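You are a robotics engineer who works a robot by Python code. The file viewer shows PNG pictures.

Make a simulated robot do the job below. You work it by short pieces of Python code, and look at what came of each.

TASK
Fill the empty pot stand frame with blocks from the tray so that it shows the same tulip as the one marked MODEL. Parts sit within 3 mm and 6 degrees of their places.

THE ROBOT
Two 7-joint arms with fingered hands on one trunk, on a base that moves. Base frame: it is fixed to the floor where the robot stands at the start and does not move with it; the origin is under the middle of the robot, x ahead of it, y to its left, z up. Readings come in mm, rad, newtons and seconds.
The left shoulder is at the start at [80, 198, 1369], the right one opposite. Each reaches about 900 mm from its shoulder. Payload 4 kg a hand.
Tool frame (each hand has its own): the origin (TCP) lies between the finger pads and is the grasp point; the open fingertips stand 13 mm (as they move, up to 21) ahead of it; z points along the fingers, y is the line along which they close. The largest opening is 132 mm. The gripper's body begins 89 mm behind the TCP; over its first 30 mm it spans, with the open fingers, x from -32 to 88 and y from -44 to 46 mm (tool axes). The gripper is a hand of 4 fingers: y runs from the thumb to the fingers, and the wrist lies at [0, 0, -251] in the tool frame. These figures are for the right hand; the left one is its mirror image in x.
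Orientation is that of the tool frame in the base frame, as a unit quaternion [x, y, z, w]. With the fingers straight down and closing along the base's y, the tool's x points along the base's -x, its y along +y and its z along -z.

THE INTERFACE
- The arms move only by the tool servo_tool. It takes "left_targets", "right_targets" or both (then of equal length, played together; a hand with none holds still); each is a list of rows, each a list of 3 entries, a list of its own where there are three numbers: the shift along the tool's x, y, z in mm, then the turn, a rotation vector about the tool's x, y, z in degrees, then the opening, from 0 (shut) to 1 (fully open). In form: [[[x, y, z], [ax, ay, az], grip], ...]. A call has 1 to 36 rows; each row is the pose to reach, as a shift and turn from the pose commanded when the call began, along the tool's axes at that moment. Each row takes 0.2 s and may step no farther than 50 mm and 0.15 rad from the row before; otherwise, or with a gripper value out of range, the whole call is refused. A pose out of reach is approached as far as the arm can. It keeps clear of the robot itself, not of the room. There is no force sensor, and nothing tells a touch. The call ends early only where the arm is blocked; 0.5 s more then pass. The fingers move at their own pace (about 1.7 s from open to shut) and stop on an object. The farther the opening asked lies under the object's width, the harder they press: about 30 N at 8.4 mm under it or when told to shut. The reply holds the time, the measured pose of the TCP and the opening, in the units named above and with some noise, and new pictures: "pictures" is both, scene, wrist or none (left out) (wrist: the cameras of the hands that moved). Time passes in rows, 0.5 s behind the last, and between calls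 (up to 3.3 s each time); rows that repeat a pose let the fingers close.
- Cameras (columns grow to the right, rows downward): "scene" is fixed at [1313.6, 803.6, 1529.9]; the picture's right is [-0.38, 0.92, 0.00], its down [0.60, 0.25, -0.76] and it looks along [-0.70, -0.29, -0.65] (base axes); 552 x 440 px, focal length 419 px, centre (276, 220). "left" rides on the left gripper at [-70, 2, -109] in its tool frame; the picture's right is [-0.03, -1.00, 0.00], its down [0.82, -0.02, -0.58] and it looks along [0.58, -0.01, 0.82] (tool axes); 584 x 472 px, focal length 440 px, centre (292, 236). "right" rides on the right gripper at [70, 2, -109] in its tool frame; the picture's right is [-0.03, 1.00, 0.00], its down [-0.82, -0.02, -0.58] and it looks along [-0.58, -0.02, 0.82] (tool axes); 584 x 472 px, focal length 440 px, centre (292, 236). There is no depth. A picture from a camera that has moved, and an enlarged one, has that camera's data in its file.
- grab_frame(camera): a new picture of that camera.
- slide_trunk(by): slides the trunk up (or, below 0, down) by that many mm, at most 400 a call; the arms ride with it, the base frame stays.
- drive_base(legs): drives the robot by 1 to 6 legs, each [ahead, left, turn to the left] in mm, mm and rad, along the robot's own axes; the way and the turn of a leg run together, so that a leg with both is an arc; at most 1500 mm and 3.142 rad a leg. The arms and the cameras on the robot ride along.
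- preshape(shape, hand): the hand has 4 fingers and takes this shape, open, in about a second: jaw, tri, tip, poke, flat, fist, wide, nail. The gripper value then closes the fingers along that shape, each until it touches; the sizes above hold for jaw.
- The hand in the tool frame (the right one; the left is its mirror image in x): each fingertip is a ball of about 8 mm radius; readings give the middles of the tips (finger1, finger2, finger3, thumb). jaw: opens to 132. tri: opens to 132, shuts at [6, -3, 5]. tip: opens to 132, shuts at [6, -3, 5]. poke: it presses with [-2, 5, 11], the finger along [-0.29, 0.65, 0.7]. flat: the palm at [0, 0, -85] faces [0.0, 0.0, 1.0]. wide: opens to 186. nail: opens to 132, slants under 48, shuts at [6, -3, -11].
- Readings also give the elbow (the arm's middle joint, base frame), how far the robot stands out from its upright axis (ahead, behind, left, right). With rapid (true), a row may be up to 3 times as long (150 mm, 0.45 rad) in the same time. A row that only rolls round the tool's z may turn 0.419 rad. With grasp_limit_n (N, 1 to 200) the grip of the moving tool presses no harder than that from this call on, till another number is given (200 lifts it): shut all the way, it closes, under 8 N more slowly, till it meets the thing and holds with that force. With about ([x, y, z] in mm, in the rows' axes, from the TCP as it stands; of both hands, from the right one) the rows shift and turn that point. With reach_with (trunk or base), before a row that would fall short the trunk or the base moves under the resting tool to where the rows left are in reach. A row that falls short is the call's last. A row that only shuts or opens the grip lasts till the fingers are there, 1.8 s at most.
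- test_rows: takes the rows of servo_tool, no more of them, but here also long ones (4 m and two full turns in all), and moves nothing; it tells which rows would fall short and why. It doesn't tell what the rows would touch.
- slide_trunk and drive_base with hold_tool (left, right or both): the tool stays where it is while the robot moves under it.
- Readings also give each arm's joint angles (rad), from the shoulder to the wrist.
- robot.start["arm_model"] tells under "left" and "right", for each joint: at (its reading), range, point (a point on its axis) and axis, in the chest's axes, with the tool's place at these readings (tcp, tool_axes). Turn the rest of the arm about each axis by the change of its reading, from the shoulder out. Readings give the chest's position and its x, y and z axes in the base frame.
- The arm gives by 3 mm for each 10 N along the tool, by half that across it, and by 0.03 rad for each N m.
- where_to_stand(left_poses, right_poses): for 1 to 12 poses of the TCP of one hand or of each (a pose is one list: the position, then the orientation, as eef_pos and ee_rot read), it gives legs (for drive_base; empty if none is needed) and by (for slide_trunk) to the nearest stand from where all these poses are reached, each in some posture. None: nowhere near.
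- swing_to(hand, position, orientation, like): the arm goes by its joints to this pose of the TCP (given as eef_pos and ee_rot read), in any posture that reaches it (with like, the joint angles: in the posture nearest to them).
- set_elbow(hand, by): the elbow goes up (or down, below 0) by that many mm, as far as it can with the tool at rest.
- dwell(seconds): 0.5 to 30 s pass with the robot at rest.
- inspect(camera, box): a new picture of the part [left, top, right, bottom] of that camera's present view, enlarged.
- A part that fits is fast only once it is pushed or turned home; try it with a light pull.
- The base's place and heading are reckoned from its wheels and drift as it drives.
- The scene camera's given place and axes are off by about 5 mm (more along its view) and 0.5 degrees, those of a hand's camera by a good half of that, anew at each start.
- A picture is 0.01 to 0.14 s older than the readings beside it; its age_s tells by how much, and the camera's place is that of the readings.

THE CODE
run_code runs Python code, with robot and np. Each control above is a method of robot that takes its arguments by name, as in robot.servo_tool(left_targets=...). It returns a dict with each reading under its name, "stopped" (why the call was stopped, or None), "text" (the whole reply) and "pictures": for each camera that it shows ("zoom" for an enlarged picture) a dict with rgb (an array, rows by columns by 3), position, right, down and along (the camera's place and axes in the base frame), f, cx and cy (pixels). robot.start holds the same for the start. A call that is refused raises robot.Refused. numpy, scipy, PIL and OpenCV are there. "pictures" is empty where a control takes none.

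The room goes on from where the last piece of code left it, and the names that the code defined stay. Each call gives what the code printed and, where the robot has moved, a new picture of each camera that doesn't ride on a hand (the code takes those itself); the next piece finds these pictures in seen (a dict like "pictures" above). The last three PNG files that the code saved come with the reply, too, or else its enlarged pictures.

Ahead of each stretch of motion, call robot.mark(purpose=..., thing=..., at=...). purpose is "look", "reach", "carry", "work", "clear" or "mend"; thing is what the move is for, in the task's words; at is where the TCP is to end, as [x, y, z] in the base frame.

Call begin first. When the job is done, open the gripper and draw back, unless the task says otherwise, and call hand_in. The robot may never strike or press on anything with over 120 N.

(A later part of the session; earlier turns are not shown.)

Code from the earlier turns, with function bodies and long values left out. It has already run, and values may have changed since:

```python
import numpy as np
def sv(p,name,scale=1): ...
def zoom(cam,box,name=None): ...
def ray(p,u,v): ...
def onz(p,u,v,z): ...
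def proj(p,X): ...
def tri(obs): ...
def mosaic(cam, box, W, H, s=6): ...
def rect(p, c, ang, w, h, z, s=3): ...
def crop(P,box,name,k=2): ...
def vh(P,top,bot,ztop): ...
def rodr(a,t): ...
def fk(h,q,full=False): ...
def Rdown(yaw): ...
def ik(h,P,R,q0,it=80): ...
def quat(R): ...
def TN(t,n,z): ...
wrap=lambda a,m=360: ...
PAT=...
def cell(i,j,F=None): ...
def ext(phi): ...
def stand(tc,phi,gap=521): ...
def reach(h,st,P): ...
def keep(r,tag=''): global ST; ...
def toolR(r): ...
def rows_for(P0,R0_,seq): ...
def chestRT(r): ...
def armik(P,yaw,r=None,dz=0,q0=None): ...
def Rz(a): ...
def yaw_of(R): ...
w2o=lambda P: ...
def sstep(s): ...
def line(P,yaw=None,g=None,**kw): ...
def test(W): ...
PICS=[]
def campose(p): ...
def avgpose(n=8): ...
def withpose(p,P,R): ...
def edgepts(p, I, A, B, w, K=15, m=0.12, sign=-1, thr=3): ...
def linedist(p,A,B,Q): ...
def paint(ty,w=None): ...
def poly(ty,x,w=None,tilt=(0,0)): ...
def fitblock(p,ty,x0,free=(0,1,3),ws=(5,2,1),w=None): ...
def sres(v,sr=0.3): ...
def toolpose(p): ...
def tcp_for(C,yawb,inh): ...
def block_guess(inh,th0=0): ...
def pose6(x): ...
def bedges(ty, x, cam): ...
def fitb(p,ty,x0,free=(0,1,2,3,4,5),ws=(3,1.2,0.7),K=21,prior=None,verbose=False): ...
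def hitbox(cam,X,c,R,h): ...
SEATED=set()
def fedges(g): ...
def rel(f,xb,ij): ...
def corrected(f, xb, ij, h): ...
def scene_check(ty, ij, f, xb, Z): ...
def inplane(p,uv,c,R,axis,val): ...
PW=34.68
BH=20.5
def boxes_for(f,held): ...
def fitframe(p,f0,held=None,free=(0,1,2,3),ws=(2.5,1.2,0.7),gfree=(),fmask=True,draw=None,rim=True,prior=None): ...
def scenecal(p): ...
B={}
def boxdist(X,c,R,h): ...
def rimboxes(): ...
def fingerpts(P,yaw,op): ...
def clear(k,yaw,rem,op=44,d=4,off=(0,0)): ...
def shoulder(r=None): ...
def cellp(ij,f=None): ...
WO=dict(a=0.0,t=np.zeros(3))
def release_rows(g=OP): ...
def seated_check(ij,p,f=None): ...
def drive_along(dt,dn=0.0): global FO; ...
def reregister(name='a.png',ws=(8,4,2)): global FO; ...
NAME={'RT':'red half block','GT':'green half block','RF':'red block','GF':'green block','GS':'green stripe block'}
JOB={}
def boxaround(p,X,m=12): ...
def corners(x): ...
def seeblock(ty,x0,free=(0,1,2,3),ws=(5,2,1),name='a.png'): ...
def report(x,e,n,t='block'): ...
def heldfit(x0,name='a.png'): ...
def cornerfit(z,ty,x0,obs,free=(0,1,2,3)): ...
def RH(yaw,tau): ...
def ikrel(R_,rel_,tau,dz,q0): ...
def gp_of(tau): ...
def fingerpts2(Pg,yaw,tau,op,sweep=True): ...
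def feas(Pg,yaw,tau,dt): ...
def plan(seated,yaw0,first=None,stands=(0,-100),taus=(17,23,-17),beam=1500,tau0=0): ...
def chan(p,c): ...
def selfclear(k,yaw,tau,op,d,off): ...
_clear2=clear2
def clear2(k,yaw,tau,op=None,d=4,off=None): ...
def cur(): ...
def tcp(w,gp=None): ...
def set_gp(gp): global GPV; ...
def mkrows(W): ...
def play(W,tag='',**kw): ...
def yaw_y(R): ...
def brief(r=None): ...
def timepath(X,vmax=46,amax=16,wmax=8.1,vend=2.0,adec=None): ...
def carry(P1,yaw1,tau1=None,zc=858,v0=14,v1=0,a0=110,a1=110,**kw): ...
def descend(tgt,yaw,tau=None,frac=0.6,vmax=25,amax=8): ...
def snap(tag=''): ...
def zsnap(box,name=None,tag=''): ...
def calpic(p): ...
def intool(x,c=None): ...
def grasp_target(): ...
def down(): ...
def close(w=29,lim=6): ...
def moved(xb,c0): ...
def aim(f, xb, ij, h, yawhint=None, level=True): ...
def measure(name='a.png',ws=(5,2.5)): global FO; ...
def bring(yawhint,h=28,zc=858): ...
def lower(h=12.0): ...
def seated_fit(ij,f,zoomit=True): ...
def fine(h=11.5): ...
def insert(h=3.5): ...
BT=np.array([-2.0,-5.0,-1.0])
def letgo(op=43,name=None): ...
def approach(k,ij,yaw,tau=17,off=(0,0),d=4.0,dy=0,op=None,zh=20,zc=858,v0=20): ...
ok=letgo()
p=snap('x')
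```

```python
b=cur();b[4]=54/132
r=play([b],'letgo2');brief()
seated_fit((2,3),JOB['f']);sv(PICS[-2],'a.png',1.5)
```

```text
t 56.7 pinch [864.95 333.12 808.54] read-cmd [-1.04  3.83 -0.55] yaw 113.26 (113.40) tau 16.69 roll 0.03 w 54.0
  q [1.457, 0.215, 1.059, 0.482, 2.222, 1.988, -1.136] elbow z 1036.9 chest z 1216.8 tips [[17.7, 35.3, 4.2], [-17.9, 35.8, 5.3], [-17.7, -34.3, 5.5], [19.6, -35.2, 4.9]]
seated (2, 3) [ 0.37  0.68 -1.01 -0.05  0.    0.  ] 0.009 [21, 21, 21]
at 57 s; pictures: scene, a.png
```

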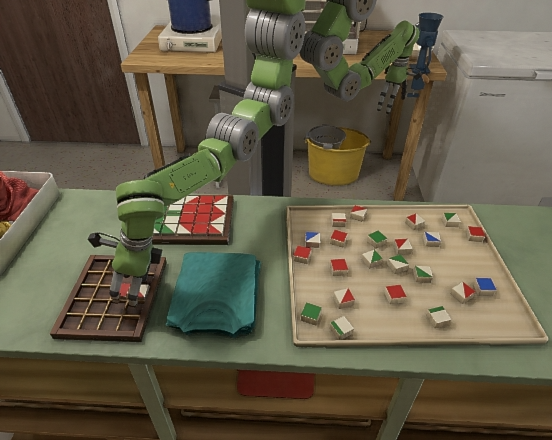

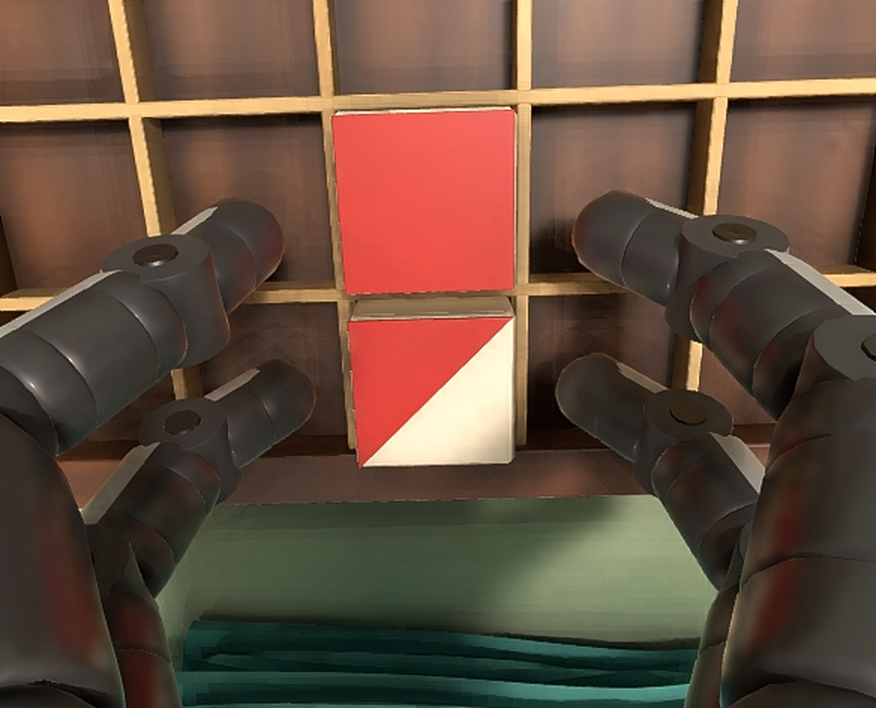

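```python
SW_=9.9;TD=0.17
def paint(ty,w=None):
    h=(w or PW)/2;e=TD*np.sqrt(2)
    return np.array({'F':[(h,h),(-h,h),(-h,-h),(h,-h)],'T':[(h,h),(-h+e,h),(h,-h+e)],'S':[(h,h),(h-SW_,h),(h-SW_,-h),(h,-h)]}[ty[1]])
seated_fit((2,3),JOB['f'])
approach(18,(2,0),148,op=43)
down()
```

```text
seated (2, 3) [ 0.23  0.42 -0.09 -0.05  0.    0.  ] 0.008 [21, 21, 21]
clear ({}, 63.9) rows 22 every row is in reach
t 61.7 pinch [546.98 980.52 826.86] read-cmd [0.37 4.86 0.86] yaw 147.71 (148.00) tau 17.00 roll -0.01 w 41.9
  q [0.115, 1.098, 0.141, 0.311, 2.197, 1.998, -0.375] elbow z 1122.9 chest z 1218.9 tips [[18.3, 29.2, 4.8], [-17.2, 30.2, 5.0], [-17.9, -28.7, 4.8], [19.2, -28.6, 6.3]]
block [547.36 975.11 805.05  58.16   0.     0.  ] err 0.012 [21, 21, 21] in tool [ 0.93  0.07 20.95  0.16]
bias [-1.25 -5.55 -1.95]
t 63.6 pinch [547.51 979.71 801.26] read-cmd [0.15 4.6  0.21] yaw 148.20 (148.16) tau 16.97 roll -0.05 w 41.9
  q [0.119, 1.183, -0.031, 0.318, 2.255, 1.885, -0.307] elbow z 1122.4 chest z 1218.9 tips [[18.3, 29.2, 4.8], [-17.2, 30.2, 5.0], [-17.9, -28.7, 4.8], [19.2, -28.6, 6.3]]
block [546.09 975.92 805.89  57.79   0.     0.  ] err 0.018 [21, 21, 21] in tool [-1.51 -0.01 -4.84 -0.37]
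left to go [-1.28  0.81  0.84] -0.3665721055497215
at 64 s; pictures: scene, a.png
```

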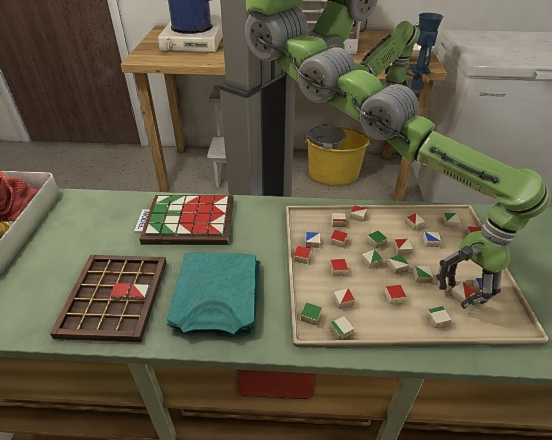

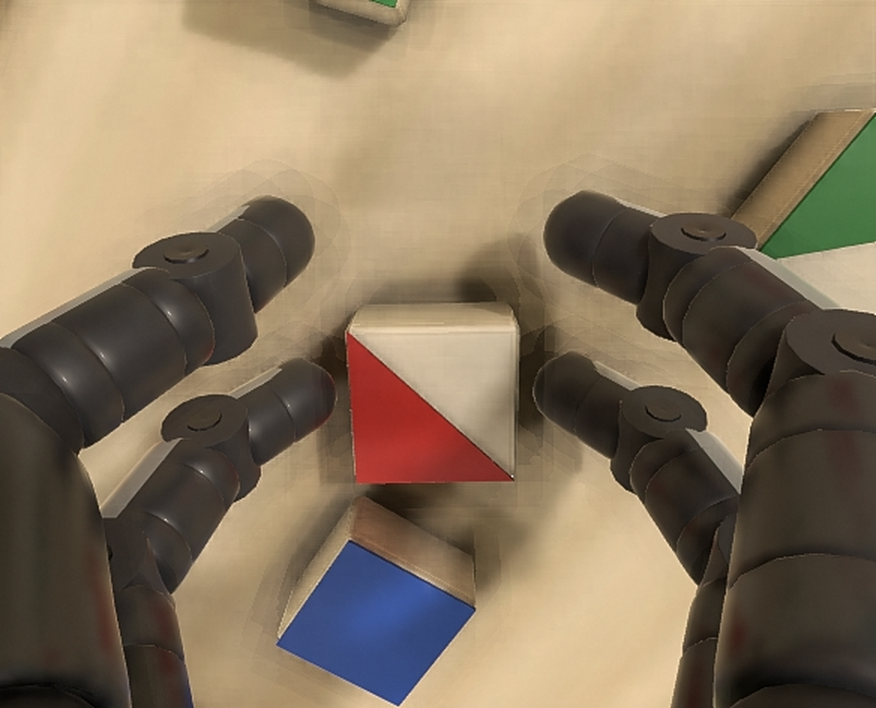

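```python
close(lim=3)
bring(113)
```

```text
t 65.3 pinch [545.97 980.42 801.49] read-cmd [-0.12  4.51 -0.41] yaw 147.71 (147.79) tau 16.89 roll 0.02 w 30.4
  q [0.115, 1.236, -0.094, 0.309, 2.265, 1.866, -0.281] elbow z 1127.4 chest z 1218.9 tips [[18.4, 22.4, 5.0], [-17.7, 24.2, 5.6], [-19.0, -24.5, 5.1], [17.8, -23.4, 4.4]]
held [546.54 976.09 804.6   58.4    0.5    2.52] err 0.009 [21, 21, 21] in tool [ 0.29 -0.39 -2.7   0.61]
rows 25 yaw 113.0 every row is in reach
t 70.6 pinch [913.07 222.08 833.46] read-cmd [-0.82  3.26 -1.21] yaw 112.86 (113.00) tau 16.62 roll -0.13 w 30.3
  q [1.648, 0.644, 0.543, 0.557, 2.299, 1.902, -1.264] elbow z 1065.9 chest z 1233.1 tips [[17.9, 22.9, 5.4], [-18.0, 22.5, 5.3], [-18.7, -23.5, 5.1], [17.8, -23.4, 4.4]]
held in tool [ 0.35 -0.29 -3.86  0.18] err 0.010 [21, 21, 21]
frame [889.3  274.96 789.31  23.59  -0.36  -0.06] {'err': 0.044, 'n': 119, 'inl': 115, 'sd': [0.04, 0.09, 0.13, 0.04, 0.09, 0.06], 'g': {}}
REL [ 0.25 -1.54 28.34 -0.42  0.05 -1.13]
at 71 s; pictures: scene, a.png
```

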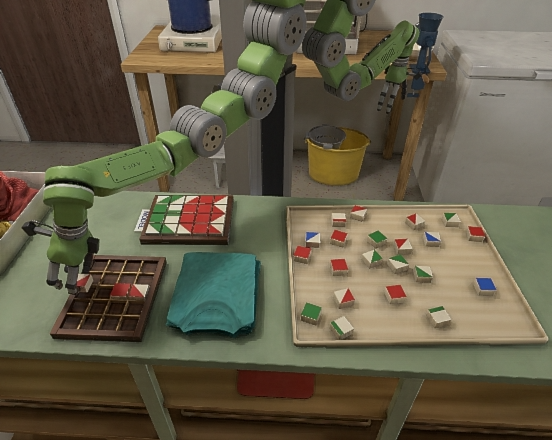

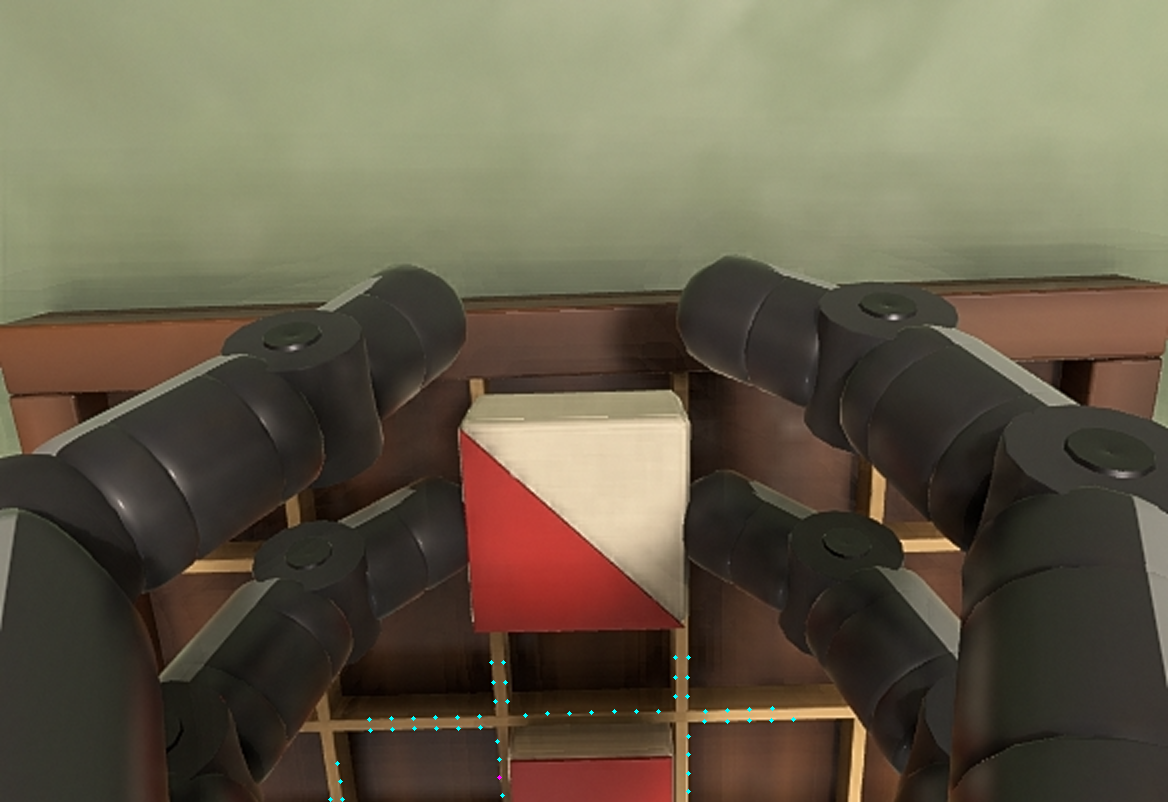

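```python
def settle(h=12.3,tol=0.9,n=3):
    for _ in range(n):
        e=JOB['er']
        if np.abs(e[:2]).max()<tol and abs(e[3])<1.0: return True
        fine(h)
    e=JOB['er'];return np.abs(e[:2]).max()<tol
def place():
    lower(12.5)
    if not settle(): print('not aligned');return False
    insert(3.0);e=JOB['er']
    return e[2]<5 and np.abs(e[4:]).max()<4
ok=place();print(ok)
```

```text
t 71.7 pinch [913.93 223.56 818.03] read-cmd [ 1.01  3.13 -0.8 ] yaw 113.39 (113.42) tau 18.20 roll 0.03 w 30.3
  q [1.637, 0.625, 0.518, 0.572, 2.304, 1.848, -1.229] elbow z 1056.7 chest z 1233.1 tips [[17.9, 22.9, 5.4], [-18.0, 22.5, 5.3], [-18.7, -23.5, 5.1], [17.8, -23.4, 4.4]]
held in tool [ 0.21 -0.4  -3.79  0.21] err 0.007 [21, 21, 21]
frame [887.84 275.61 788.55  23.44  -0.23  -0.14] {'err': 0.04, 'n': 100, 'inl': 99, 'sd': [0.05, 0.11, 0.15, 0.05, 0.09, 0.07], 'g': {}}
REL [ 1.31 -1.02 13.28  0.19  0.51  0.15]
step [-1.6   0.42 -0.98 -0.19  0.    0.  ]
t 72.4 pinch [911.55 222.76 816.32] read-cmd [ 0.24  1.91 -1.53] yaw 113.41 (113.23) tau 18.23 roll -0.13 w 30.3
  q [1.635, 0.611, 0.529, 0.583, 2.302, 1.854, -1.23] elbow z 1058.9 chest z 1233.1 tips [[17.9, 22.9, 5.4], [-18.0, 22.5, 5.3], [-18.7, -23.5, 5.1], [17.8, -23.4, 4.4]]
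held in tool [ 0.24 -0.35 -3.87  0.17] err 0.007 [21, 21, 21]
frame [888.39 275.3  788.41  23.27  -0.3   -0.14] {'err': 0.048, 'n': 98, 'inl': 98, 'sd': [0.06, 0.12, 0.17, 0.06, 0.09, 0.08], 'g': {}}
REL [-0.2   0.41 12.47  0.13  0.3   0.25]
step [ 0.34 -0.3  -9.47 -0.13  0.    0.  ]
t 73.6 pinch [911.94 224.82 807.54] read-cmd [ 0.29  4.26 -0.84] yaw 112.86 (113.10) tau 18.16 roll 0.10 w 29.6
  q [1.635, 0.616, 0.504, 0.579, 2.311, 1.829, -1.206] elbow z 1052.7 chest z 1233.2 tips [[17.9, 22.9, 5.4], [-18.0, 22.5, 5.3], [-18.0, -22.8, 5.8], [17.8, -23.4, 4.4]]
held in tool [ 0.33 -0.56 -3.46  0.5 ] err 0.006 [21, 21, 21]
frame [888.76 274.85 787.87  23.62  -0.21  -0.28] {'err': 0.045, 'n': 74, 'inl': 74, 'sd': [0.05, 0.11, 0.15, 0.05, 0.28, 0.15], 'g': {}}
REL [-0.5   0.58  3.16 -0.02  0.95  0.13]
True
at 74 s; pictures: scene, a.png
```

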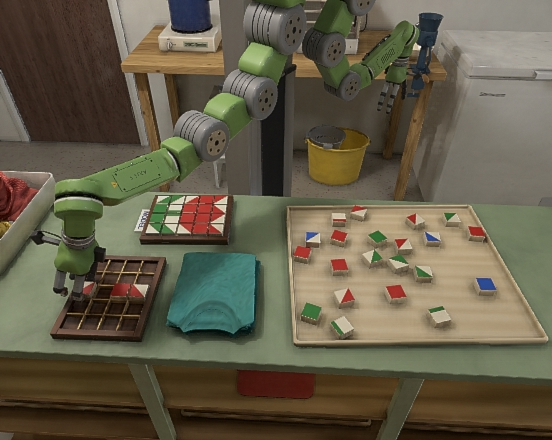

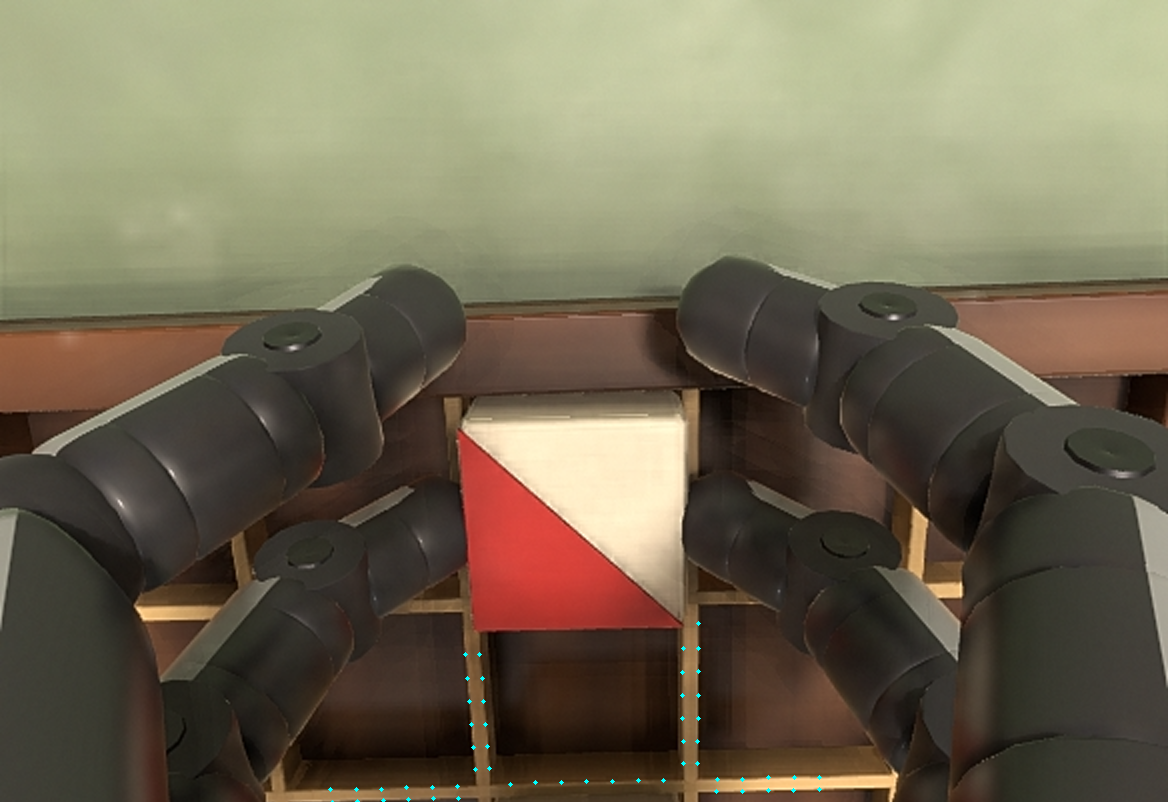

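```python
ok=letgo(54);print(ok);brief()
if ok:
    BT=np.array([-1.5,-4.5,-1.5])
    approach(21,(0,2),93,op=43)
    down()
    Z=zoom('scene',[275,275,367,348.3],'b.png')
```

```text
SEATED (2, 0) [-0.51  0.13  0.15  0.04 -0.    0.04] 0.008 [21, 21, 21] frame inl 75 75
True
t 74.8 pinch [911.84 225.12 807.44] read-cmd [ 0.19  4.56 -0.94] yaw 112.86 (113.10) tau 18.16 roll 0.10 w 53.5
  q [1.635, 0.616, 0.504, 0.579, 2.311, 1.829, -1.206] elbow z 1052.7 chest z 1233.1 tips [[17.9, 35.2, 5.4], [-18.6, 34.1, 4.1], [-18.7, -33.7, 5.5], [18.1, -34.4, 5.0]]
clear ({}, 6.5) rows 17 every row is in reach
t 79.1 pinch [749.31 696.8  825.01] read-cmd [ 1.11  4.26 -0.49] yaw 93.29 (93.30) tau 17.17 roll -0.08 w 42.9
  q [0.719, 0.429, 0.677, 0.707, 1.803, 2.616, -0.525] elbow z 1036.8 chest z 1233.4 tips [[18.5, 28.7, 4.4], [-17.3, 29.4, 4.9], [-18.5, -29.1, 5.2], [18.5, -29.2, 5.0]]
block [ 747.96  692.46  807.52 -176.69    0.      0.  ] err 0.012 [21, 21, 21, 21] in tool [ 0.06  0.25 17.98  0.01]
bias [-1.75 -4.57  0.52]
t 80.4 pinch [748.11 695.9  802.11] read-cmd [ 0.15  3.43 -1.41] yaw 93.29 (93.31) tau 17.17 roll -0.08 w 42.9
  q [0.719, 0.445, 0.586, 0.749, 1.866, 2.543, -0.456] elbow z 1027.1 chest z 1233.4 tips [[18.5, 28.7, 4.4], [-17.3, 29.4, 4.9], [-18.5, -29.1, 5.2], [18.5, -29.2, 5.0]]
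block [ 748.27  692.49  806.72 -176.73    0.      0.  ] err 0.012 [21, 21, 21, 21] in tool [-0.   -0.31 -3.2  -0.03]
left to go [ 0.31  0.02 -0.8 ] -0.034643950784243316
at 80 s; pictures: scene, a.png, b.png
```

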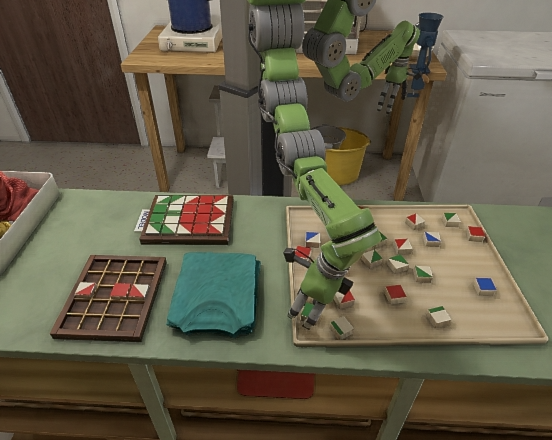

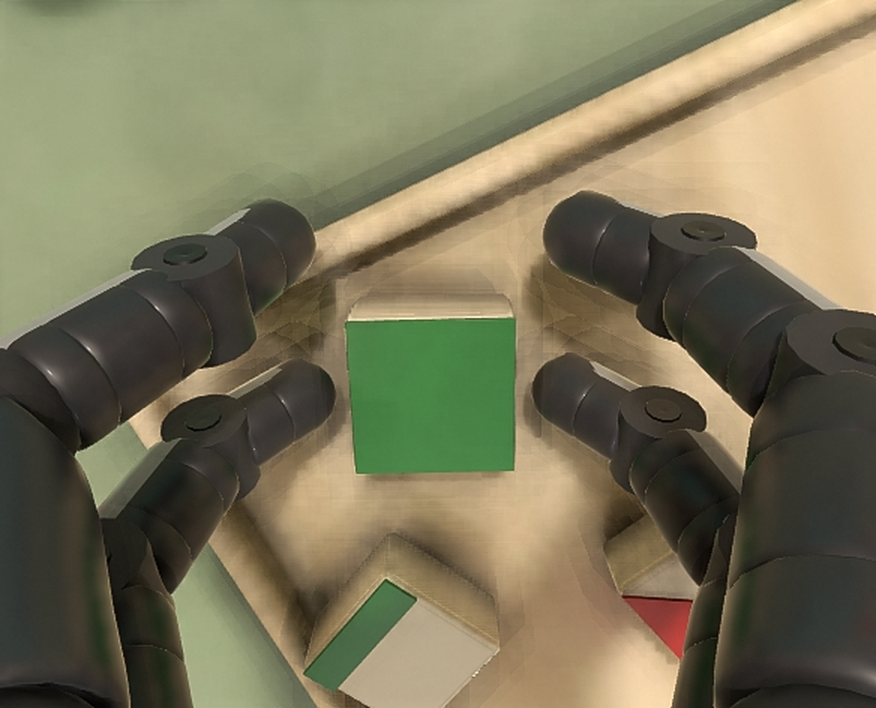

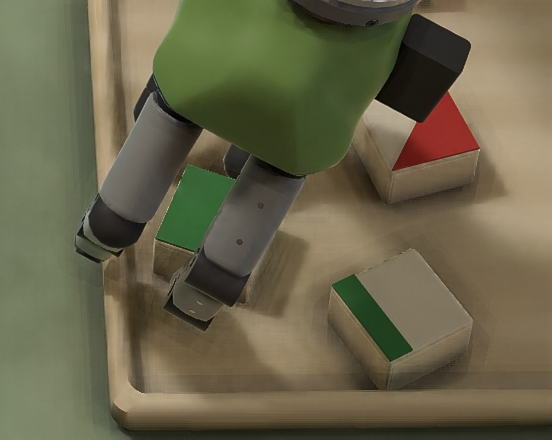

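```python
JOB['d']=3.2
close(w=31.5,lim=3)
bring(113)
ok=place();print(ok)
```

```text
t 81.5 pinch [748.01 696.3  802.11] read-cmd [ 0.05  3.83 -1.41] yaw 93.29 (93.31) tau 17.17 roll -0.08 w 32.4
  q [0.719, 0.445, 0.586, 0.749, 1.868, 2.543, -0.454] elbow z 1027.8 chest z 1233.4 tips [[17.9, 20.7, 3.1], [-18.4, 24.5, 5.5], [-18.2, -25.6, 4.7], [18.1, -21.0, 3.7]]
held [ 748.19  692.21  807.1  -176.68    0.      0.04] err 0.006 [21, 21, 21, 21] in tool [ 0.26 -0.22 -3.59  0.01]
rows 16 yaw 113.6 every row is in reach
t 85.7 pinch [808.49 265.97 831.95] read-cmd [ 1.33  4.69 -0.83] yaw 113.27 (113.62) tau 17.03 roll -0.06 w 31.2
  q [1.606, 0.014, 1.021, 0.894, 2.131, 2.178, -1.428] elbow z 1010.1 chest z 1231.9 tips [[18.0, 23.1, 4.3], [-18.4, 24.5, 5.5], [-18.0, -23.7, 4.4], [18.1, -23.0, 4.8]]
held in tool [ 0.49 -0.55 -2.99 -0.2 ] err 0.006 [21, 21, 21, 21]
frame [887.9  273.72 789.1   23.78  -0.53  -0.09] {'err': 0.041, 'n': 127, 'inl': 126, 'sd': [0.03, 0.03, 0.05, 0.02, 0.08, 0.05], 'g': {}}
REL [ 1.39  0.79 26.19 -0.35  0.41 -1.48]
t 86.9 pinch [804.66 265.01 816.61] read-cmd [-1.37  4.6  -2.47] yaw 113.71 (113.97) tau 18.28 roll 0.01 w 30.8
  q [1.6, -0.01, 0.991, 0.923, 2.149, 2.122, -1.395] elbow z 999.8 chest z 1231.9 tips [[18.0, 23.1, 4.3], [-18.2, 24.9, 5.2], [-18.0, -22.3, 4.9], [18.1, -23.0, 4.8]]
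held in tool [ 0.5   0.39 -2.75 -0.  ] err 0.009 [21, 21, 21, 21]
frame [889.25 273.9  789.57  23.56  -0.56  -0.2 ] {'err': 0.041, 'n': 108, 'inl': 106, 'sd': [0.03, 0.03, 0.12, 0.03, 0.08, 0.1], 'g': {}}
REL [-2.02  0.14 11.91  0.4  -0.18 -0.19]
step [ 1.91  0.68  0.39 -0.4   0.    0.  ]
t 87.8 pinch [807.06 263.81 818.81] read-cmd [-0.88  2.72 -0.67] yaw 113.71 (113.57) tau 18.28 roll 0.01 w 31.4
  q [1.599, -0.002, 0.99, 0.918, 2.147, 2.122, -1.393] elbow z 1002.9 chest z 1231.9 tips [[18.0, 23.1, 4.3], [-17.3, 24.3, 5.5], [-18.1, -24.3, 5.2], [18.1, -23.0, 4.8]]
held in tool [ 0.34 -0.01 -3.21  0.09] err 0.007 [21, 21, 21, 21]
frame [889.36 273.67 789.31  23.21  -0.65  -0.22] {'err': 0.044, 'n': 114, 'inl': 110, 'sd': [0.03, 0.03, 0.09, 0.02, 0.07, 0.08], 'g': {}}
REL [ 0.34 -0.14 13.03  0.45 -0.42 -0.2 ]
step [ -0.36   0.   -10.03  -0.45   0.     0.  ]
t 88.9 pinch [807.55 263.12 810.76] read-cmd [-0.02  2.03  1.32] yaw 113.39 (113.12) tau 18.45 roll -0.00 w 30.9
  q [1.599, 0.007, 0.963, 0.915, 2.159, 2.098, -1.367] elbow z 999.8 chest z 1232.9 tips [[18.0, 23.1, 4.3], [-17.3, 24.3, 5.5], [-18.1, -24.3, 5.2], [18.1, -23.0, 4.8]]
held in tool [-1.48  0.   -3.79 -0.25] err 0.008 [21, 21, 21, 21]
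frame [888.83 273.93 787.06  23.26  -0.5   -0.31] {'err': 0.055, 'n': 109, 'inl': 107, 'sd': [0.03, 0.03, 0.12, 0.02, 0.07, 0.09], 'g': {}}
REL [ 0.46 -1.14  6.18 -0.35 -0.39  7.37]
False
at 89 s; pictures: scene, a.png
```

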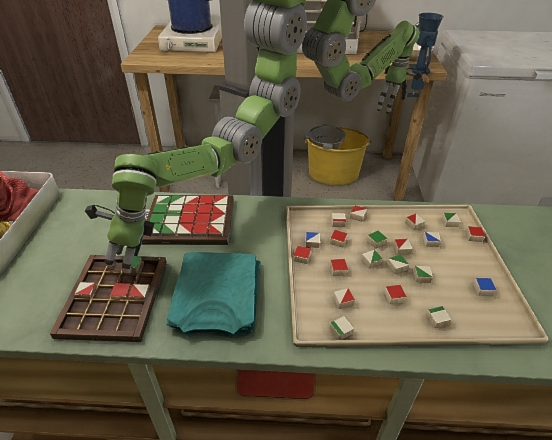

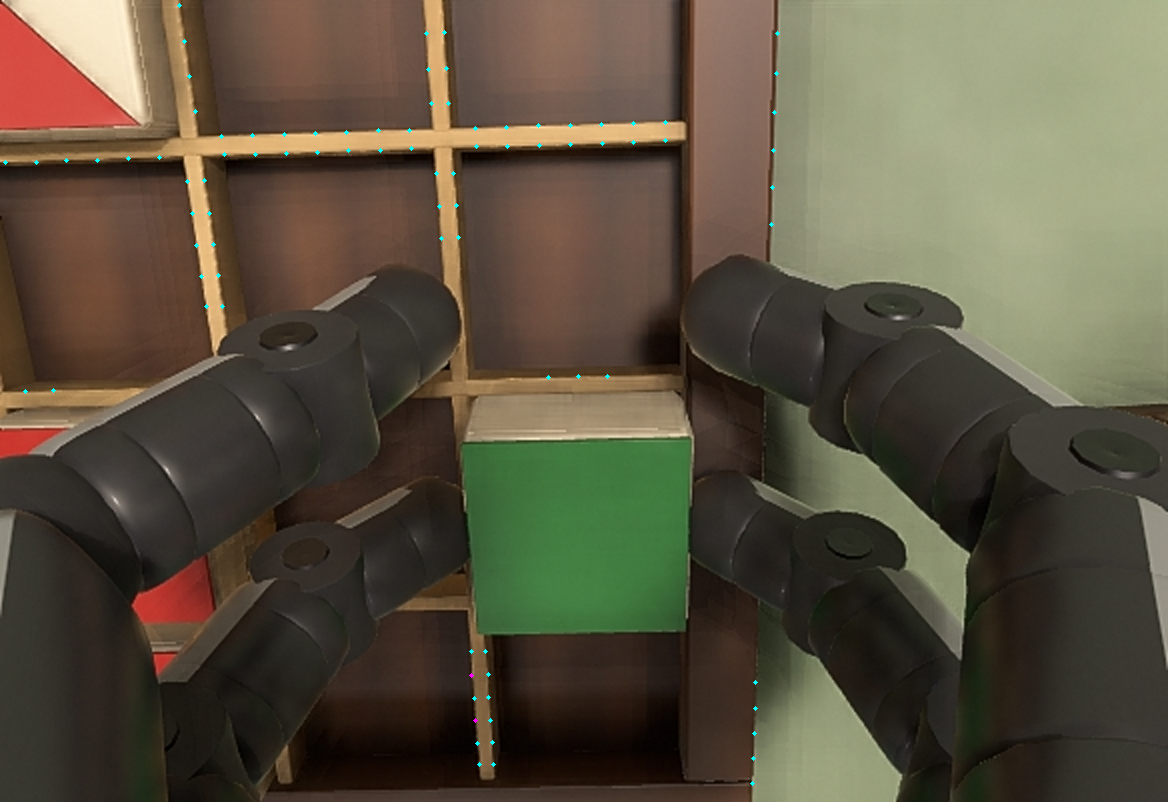

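```python
robot.mark(purpose='mend',thing='green block caught on a divider',at=tcp(cur()).tolist())
c0=cur();P1,y1,t1=aim(JOB['f'],JOB['xb'],JOB['ij'],7.5,level=False)
P2,y2,t2=aim(JOB['f'],JOB['xb'],JOB['ij'],5.5,level=True)
a=np.r_[P1,y1,c0[4],t1];b=np.r_[P2,y2,c0[4],t2];print(a-c0,b-c0)
r=play([a,a,(a+b)/2,b],'mend');brief();measure()
```

```text
[-0.88  0.86  1.32  0.35  0.    0.  ] [-0.3  -0.47 -0.62  0.35  0.   -5.  ]
t 90.0 pinch [807.83 264.45 809.42] read-cmd [0.56 3.82 0.6 ] yaw 113.34 (113.47) tau 13.22 roll -0.17 w 31.0
  q [1.637, 0.058, 0.956, 0.86, 2.21, 2.149, -1.421] elbow z 1008.1 chest z 1233.0 tips [[18.0, 23.1, 4.3], [-17.3, 24.3, 5.5], [-18.1, -24.3, 5.2], [18.1, -23.0, 4.8]]
held in tool [-1.72 -0.03 -4.15  0.14] err 0.008 [21, 21, 21, 21]
frame [888.86 274.13 786.95  23.55  -0.59  -0.25] {'err': 0.047, 'n': 105, 'inl': 104, 'sd': [0.02, 0.03, 0.11, 0.02, 0.06, 0.09], 'g': {}}
REL [-0.19 -0.96  5.92  0.07  0.06  7.27]
at 90 s; pictures: scene, a.png
```

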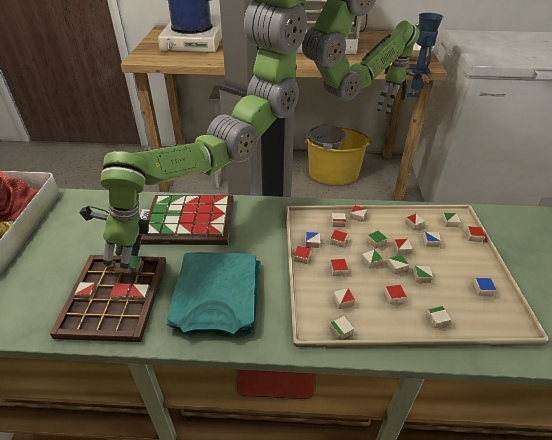

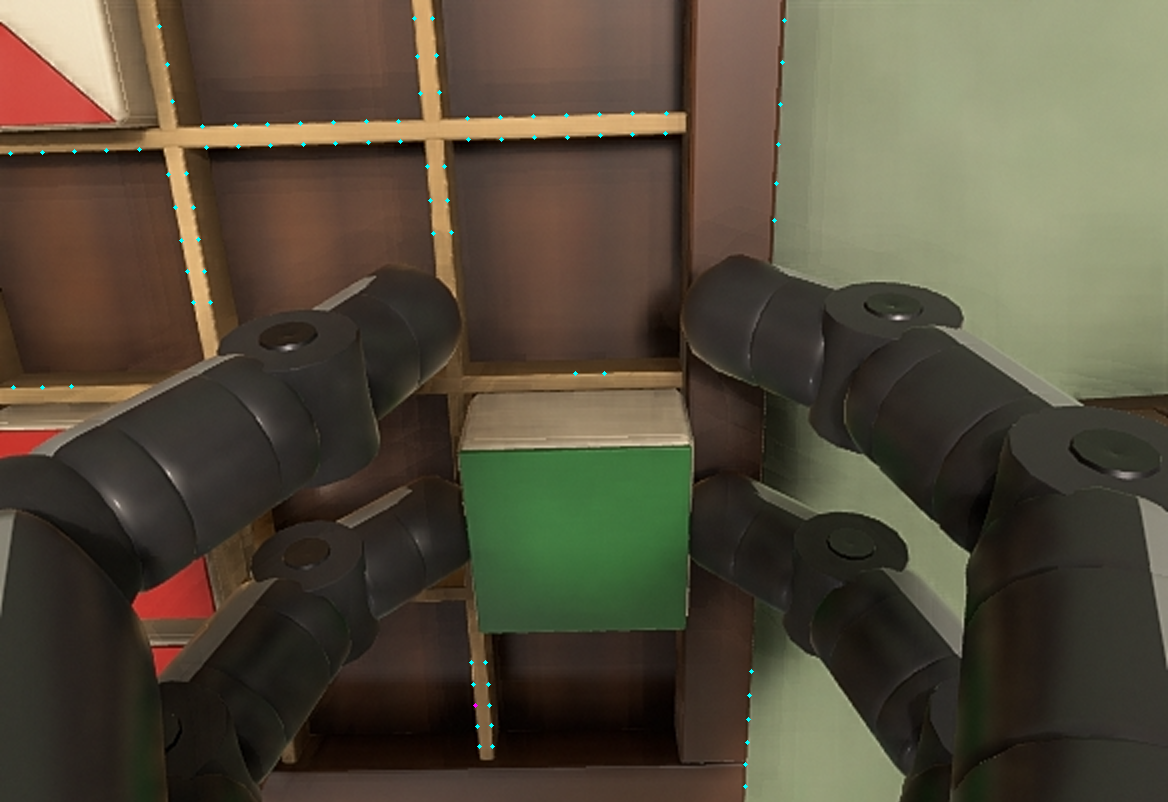

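```python
c0=cur();up=c0.copy();up[2]+=5.0
f,xb=JOB['f'],JOB['xb'];e=rel(f,xb,JOB['ij']);bot=xb[:3]-pose6(xb)[:,2]*BH
D=RH(c0[3],c0[5]-6.5)@RH(c0[3],c0[5]).T
P2=bot+Rz(f[3])@np.array([-e[0],-e[1]+0.2,12.5-e[2]])+D@(c0[:3]-bot)
b=np.r_[P2,c0[3],c0[4],c0[5]-6.5];print(b-c0)
r=play([up,(up+b)/2,b,b],'mend2');brief();measure()
```

```text
[ 0.44 -0.55  6.61  0.    0.   -6.5 ]
t 91.1 pinch [808.19 262.17 813.67] read-cmd [ 0.48  2.09 -1.75] yaw 113.44 (113.47) tau 6.58 roll 0.21 w 31.0
  q [1.688, 0.147, 0.944, 0.763, 2.255, 2.225, -1.501] elbow z 1021.4 chest z 1232.0 tips [[18.0, 23.1, 4.3], [-17.8, 24.2, 5.5], [-18.1, -24.3, 5.2], [18.1, -23.0, 4.8]]
held in tool [-0.53  0.01 -3.61 -0.02] err 0.009 [21, 21, 21, 21]
frame [887.89 275.59 790.24  23.44  -0.52  -0.2 ] {'err': 0.048, 'n': 102, 'inl': 101, 'sd': [0.02, 0.03, 0.1, 0.02, 0.05, 0.07], 'g': {}}
REL [ 0.52 -0.3   8.51 -0.03 -0.76 -4.99]
at 91 s; pictures: scene, a.png
```

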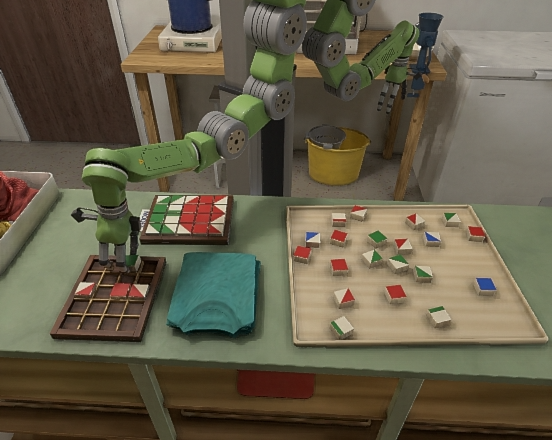

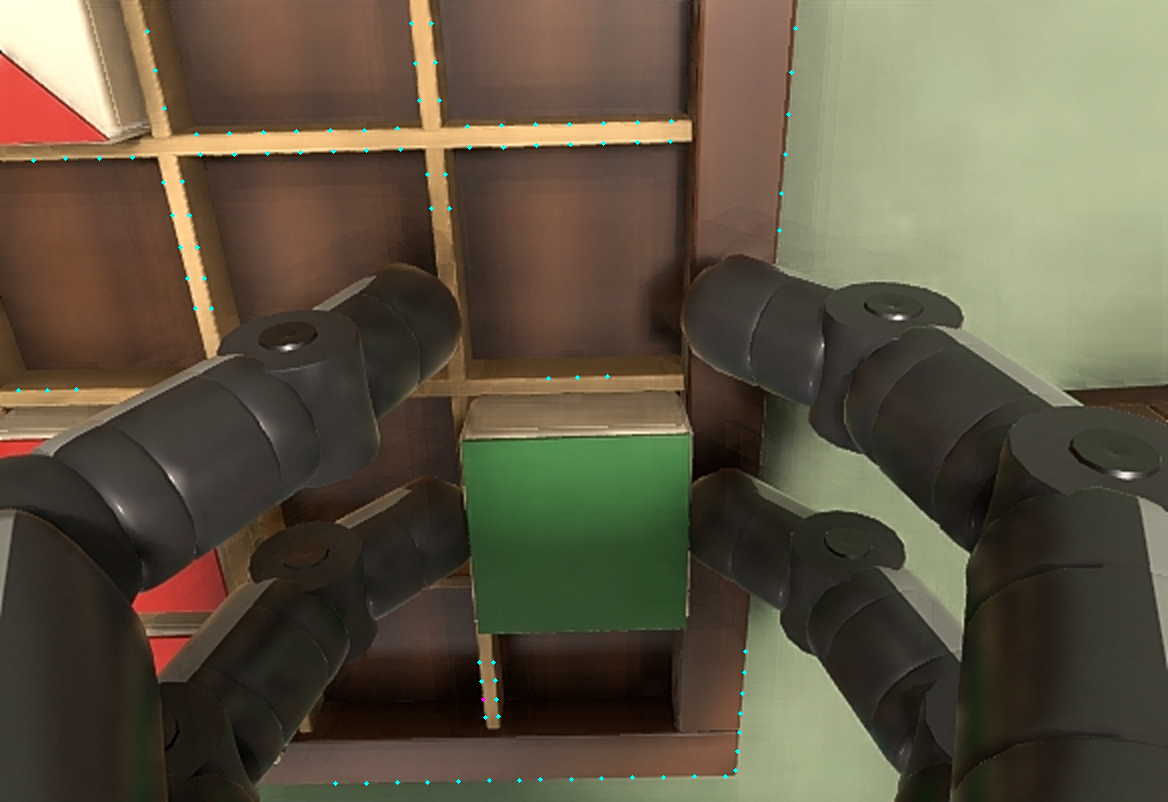

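```python
c0=cur();P2,y2,t2=aim(JOB['f'],JOB['xb'],JOB['ij'],3.5,level=True)
b=np.r_[P2,y2,c0[4],t2];print(b-c0)
W=[]
for s,sz in ((0.35,0.15),(0.7,0.45),(1,0.8),(1,1)):
    m=c0+s*(b-c0);m[2]=c0[2]+sz*(b[2]-c0[2]);W.append(m)
r=play(W,'mend3');brief();measure()
```

```text
[-1.18  1.42 -4.89  0.03  0.    4.99]
t 92.4 pinch [806.94 264.84 809.81] read-cmd [ 0.41  3.34 -0.72] yaw 113.29 (113.50) tau 11.84 roll 0.04 w 31.8
  q [1.646, 0.07, 0.958, 0.843, 2.217, 2.168, -1.44] elbow z 1006.4 chest z 1232.1 tips [[18.0, 23.1, 4.3], [-17.6, 22.7, 5.2], [-18.1, -24.3, 5.2], [18.1, -23.0, 4.8]]
held in tool [-1.04 -0.87 -3.98 -0.09] err 0.008 [21, 21, 21, 21]
frame [888.74 274.47 789.08  23.49  -0.53  -0.2 ] {'err': 0.047, 'n': 105, 'inl': 101, 'sd': [0.03, 0.03, 0.1, 0.02, 0.06, 0.08], 'g': {}}
REL [-0.3   0.23  5.18 -0.13  1.64  3.97]
at 93 s; pictures: scene, a.png
```

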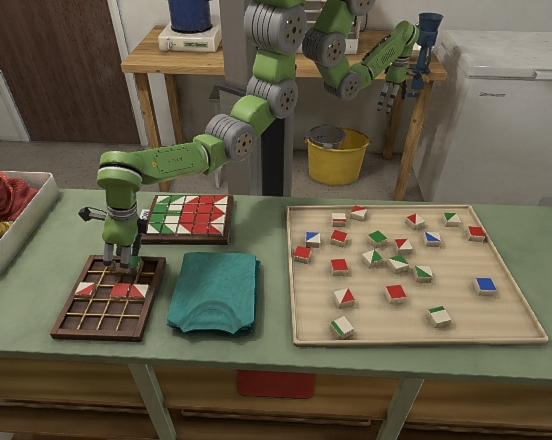

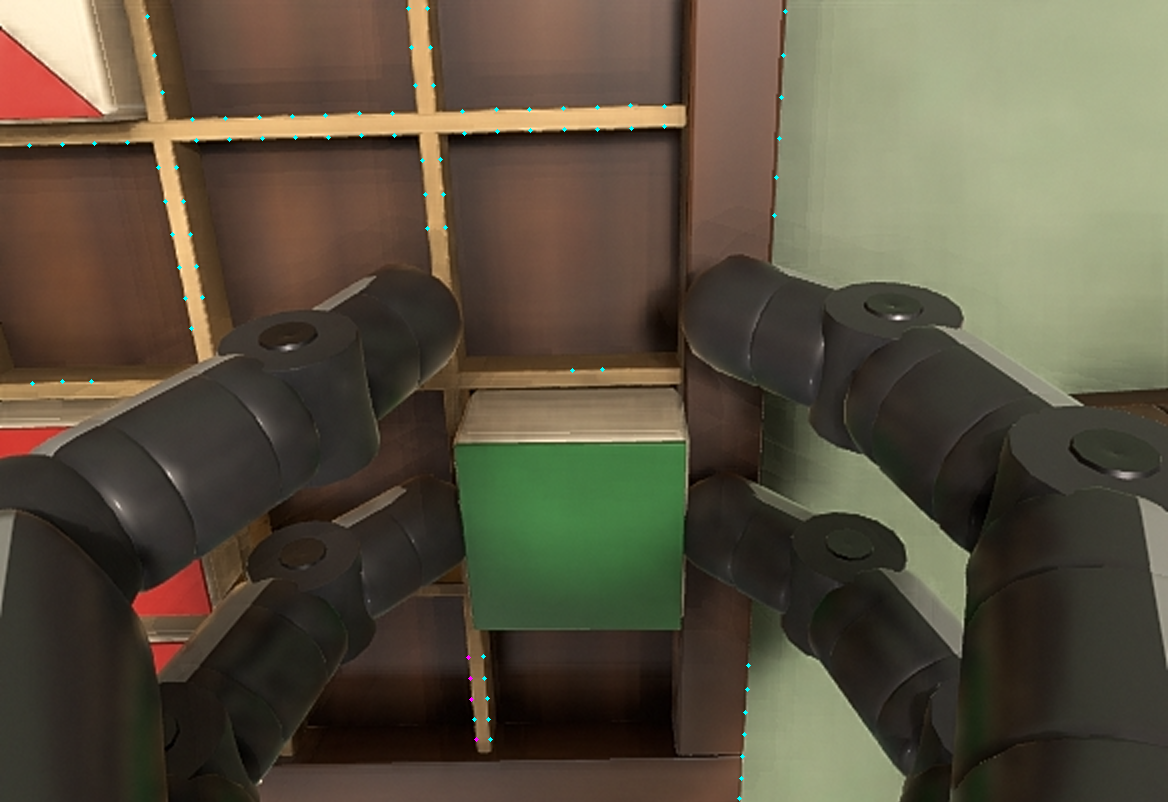

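```python
ok=letgo(54,'a.png');print(ok);brief()
```

```text
SEATED (0, 2) [ 0.14 -0.21 -0.6   0.26 -0.08 -0.32] 0.006 [21, 21, 21, 21] frame inl 103 105
True
t 93.6 pinch [806.52 265.95 809.24] read-cmd [-0.    4.45 -1.29] yaw 113.28 (113.50) tau 11.75 roll 0.10 w 54.1
  q [1.646, 0.07, 0.956, 0.843, 2.218, 2.166, -1.438] elbow z 1006.4 chest z 1232.0 tips [[18.4, 34.0, 4.9], [-18.3, 36.1, 5.6], [-18.0, -34.7, 5.3], [17.7, -34.2, 4.8]]
at 94 s; pictures: scene, a.png
```

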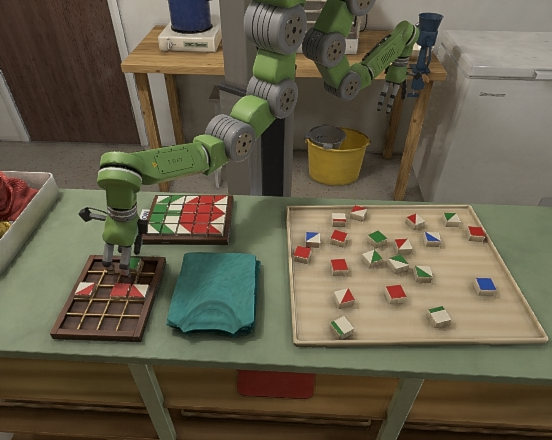

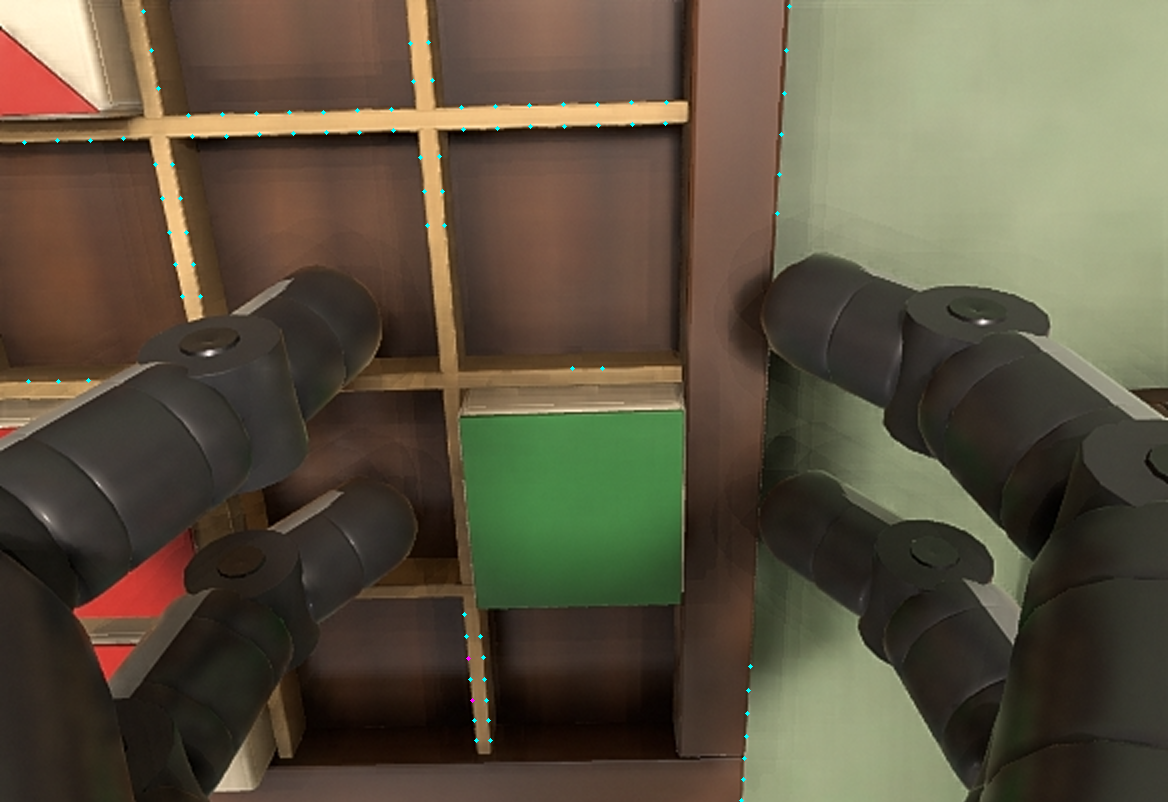

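```python
FO=np.r_[889.0,274.6,788.8,23.45,0,0]
def rimside(ij): return ij[0] in (0,4) or ij[1] in (0,3)
def bring(yawhint,h=None,zc=858):
    ij=JOB['ij'];nb=any(max(abs(a-ij[0]),abs(b-ij[1]))<=1 for a,b in SEATED)
    h=h or (24 if nb else 14)
    P,yaw,tau=aim(FO,JOB['xb'],ij,h,yawhint,level=False)
    W=carry(P,yaw,tau,zc=zc,v0=22,v1=8 if nb else 16,a0=100,a1=80);t_=test(W);print('rows',len(W),'yaw',round(yaw,1),t_.split('\n')[0])
    assert t_.startswith('every row')
    robot.mark(purpose='carry',thing=NAME[JOB['ty']],at=(tcp(W[-1])-[0,0,h-3]).tolist())
    r=play(W,'bring');brief();measure(ws=(6,3,2))
def place(tol=0.5,hi=3.0):
    h0=11.9 if rimside(JOB['ij']) else 10.3
    if JOB['er'][2]>17: lower(h0+0.7)
    for _ in range(3):
        e=JOB['er']
        if np.abs(e[:2]).max()+0.3*abs(e[3])<tol+0.15 and e[2]<h0+1.5: break
        fine(h0)
    e=JOB['er']
    if np.abs(e[:2]).max()>0.85 or np.abs(e[4:]).max()>3: print('not aligned');return False
    insert(hi);e=JOB['er']
    return e[2]+0.31*np.abs(e[4:]).sum()<7.5
approach(14,(0,0),141,op=43)
down()
JOB['d']=3.8
close(w=31.5,lim=3)
sv(PICS[-2],'b.png',1.2)
bring(113)
ok=place();print(ok)
```

```text
clear ({}, 140.6) rows 19 every row is in reach
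t 98.5 pinch [535.37 769.6  823.63] read-cmd [ 1.15  5.14 -1.87] yaw 141.00 (141.02) tau 17.10 roll 0.05 w 43.4
  q [0.23, -0.175, 1.143, 0.963, 1.71, 2.663, -0.948] elbow z 1003.1 chest z 1233.4 tips [[18.0, 29.1, 5.2], [-17.1, 29.3, 5.3], [-17.9, -28.9, 5.8], [17.9, -30.4, 5.4]]
block [532.66 763.98 807.5   50.94   0.     0.  ] err 0.008 [21, 21, 21] in tool [-0.91  1.35 18.   -0.08]
bias [-3.05 -4.98  0.5 ]
t 99.6 pinch [533.16 768.48 802.12] read-cmd [ 0.51  4.5  -1.38] yaw 140.98 (140.94) tau 17.14 roll 0.15 w 43.4
  q [0.225, -0.154, 1.044, 1.012, 1.768, 2.599, -0.878] elbow z 990.2 chest z 1233.4 tips [[18.0, 29.1, 5.2], [-17.1, 29.3, 5.3], [-17.9, -28.9, 5.8], [17.9, -30.4, 5.4]]
block [532.65 763.63 807.16  50.89   0.     0.  ] err 0.008 [21, 21, 21] in tool [ 0.21  0.27 -3.66 -0.05]
left to go [-0.01 -0.34 -0.34] -0.045228193768480196
t 100.7 pinch [533.07 768.5  802.33] read-cmd [ 0.41  4.52 -1.17] yaw 141.00 (140.94) tau 17.10 roll 0.05 w 32.2
  q [0.225, -0.155, 1.044, 1.014, 1.768, 2.599, -0.88] elbow z 990.2 chest z 1233.4 tips [[18.2, 20.1, 3.4], [-18.4, 24.9, 4.8], [-18.0, -24.5, 5.6], [18.6, -22.4, 4.1]]
held [532.63 763.66 806.37  50.96   0.18   0.95] err 0.005 [21, 21, 21] in tool [ 0.17  0.27 -2.87  0.03]
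rows 21 yaw 113.4 every row is in reach
t 106.1 pinch [837.18 192.82 818.35] read-cmd [-2.76  5.05 -2.08] yaw 113.68 (113.42) tau 17.03 roll -0.00 w 31.5
  q [1.735, 0.258, 0.831, 0.752, 2.258, 2.004, -1.435] elbow z 1025.0 chest z 1232.5 tips [[18.7, 23.7, 5.1], [-18.3, 24.0, 4.9], [-18.0, -24.5, 5.6], [18.1, -22.8, 5.2]]
held in tool [ 0.42  0.   -2.97  0.14] err 0.005 [21, 21, 21]
frame [891.01 272.49 789.27  23.37  -0.66  -0.22] {'err': 0.052, 'n': 72, 'inl': 71, 'sd': [0.06, 0.12, 0.24, 0.05, 0.1, 0.17], 'g': {}}
REL [-0.32  2.15 12.86  0.19 -0.59 -1.36]
step [ 0.98 -1.46 -0.97 -0.19  0.    1.36]
t 106.9 pinch [840.5  190.19 818.43] read-cmd [-0.41  3.88 -1.03] yaw 113.14 (113.23) tau 18.19 roll -0.01 w 31.0
  q [1.73, 0.25, 0.826, 0.764, 2.25, 1.984, -1.415] elbow z 1020.9 chest z 1232.5 tips [[18.7, 23.7, 5.1], [-18.3, 24.0, 4.9], [-18.0, -24.5, 5.6], [18.1, -22.8, 5.2]]
held in tool [ 0.4  -0.04 -2.75  0.  ] err 0.005 [21, 21, 21]
frame [891.12 272.29 790.11  23.4   -0.71  -0.35] {'err': 0.054, 'n': 72, 'inl': 71, 'sd': [0.07, 0.13, 0.27, 0.06, 0.1, 0.17], 'g': {}}
REL [-0.14  0.29 10.84 -0.17 -0.1  -0.26]
step [ 0.24 -0.21 -7.84  0.17  0.    0.  ]
t 108.0 pinch [839.47 191.49 810.44] read-cmd [-1.67  5.39 -1.19] yaw 113.11 (113.40) tau 18.16 roll 0.14 w 31.4
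  q [1.73, 0.255, 0.805, 0.761, 2.264, 1.962, -1.4] elbow z 1018.7 chest z 1232.6 tips [[18.7, 23.7, 5.1], [-18.1, 23.2, 5.4], [-18.2, -22.9, 5.8], [18.1, -22.8, 5.2]]
held in tool [-3.   -0.22 -3.12  0.4 ] err 0.012 [21, 17, 21]
frame [890.77 271.87 790.17  23.62  -0.12  -0.33] {'err': 0.034, 'n': 57, 'inl': 57, 'sd': [0.08, 0.14, 0.3, 0.06, 0.28, 0.2], 'g': {}}
REL [ 0.4  -0.18  4.67  0.17  0.32 12.22]
False
at 108 s; pictures: scene, b.png, a.png
```

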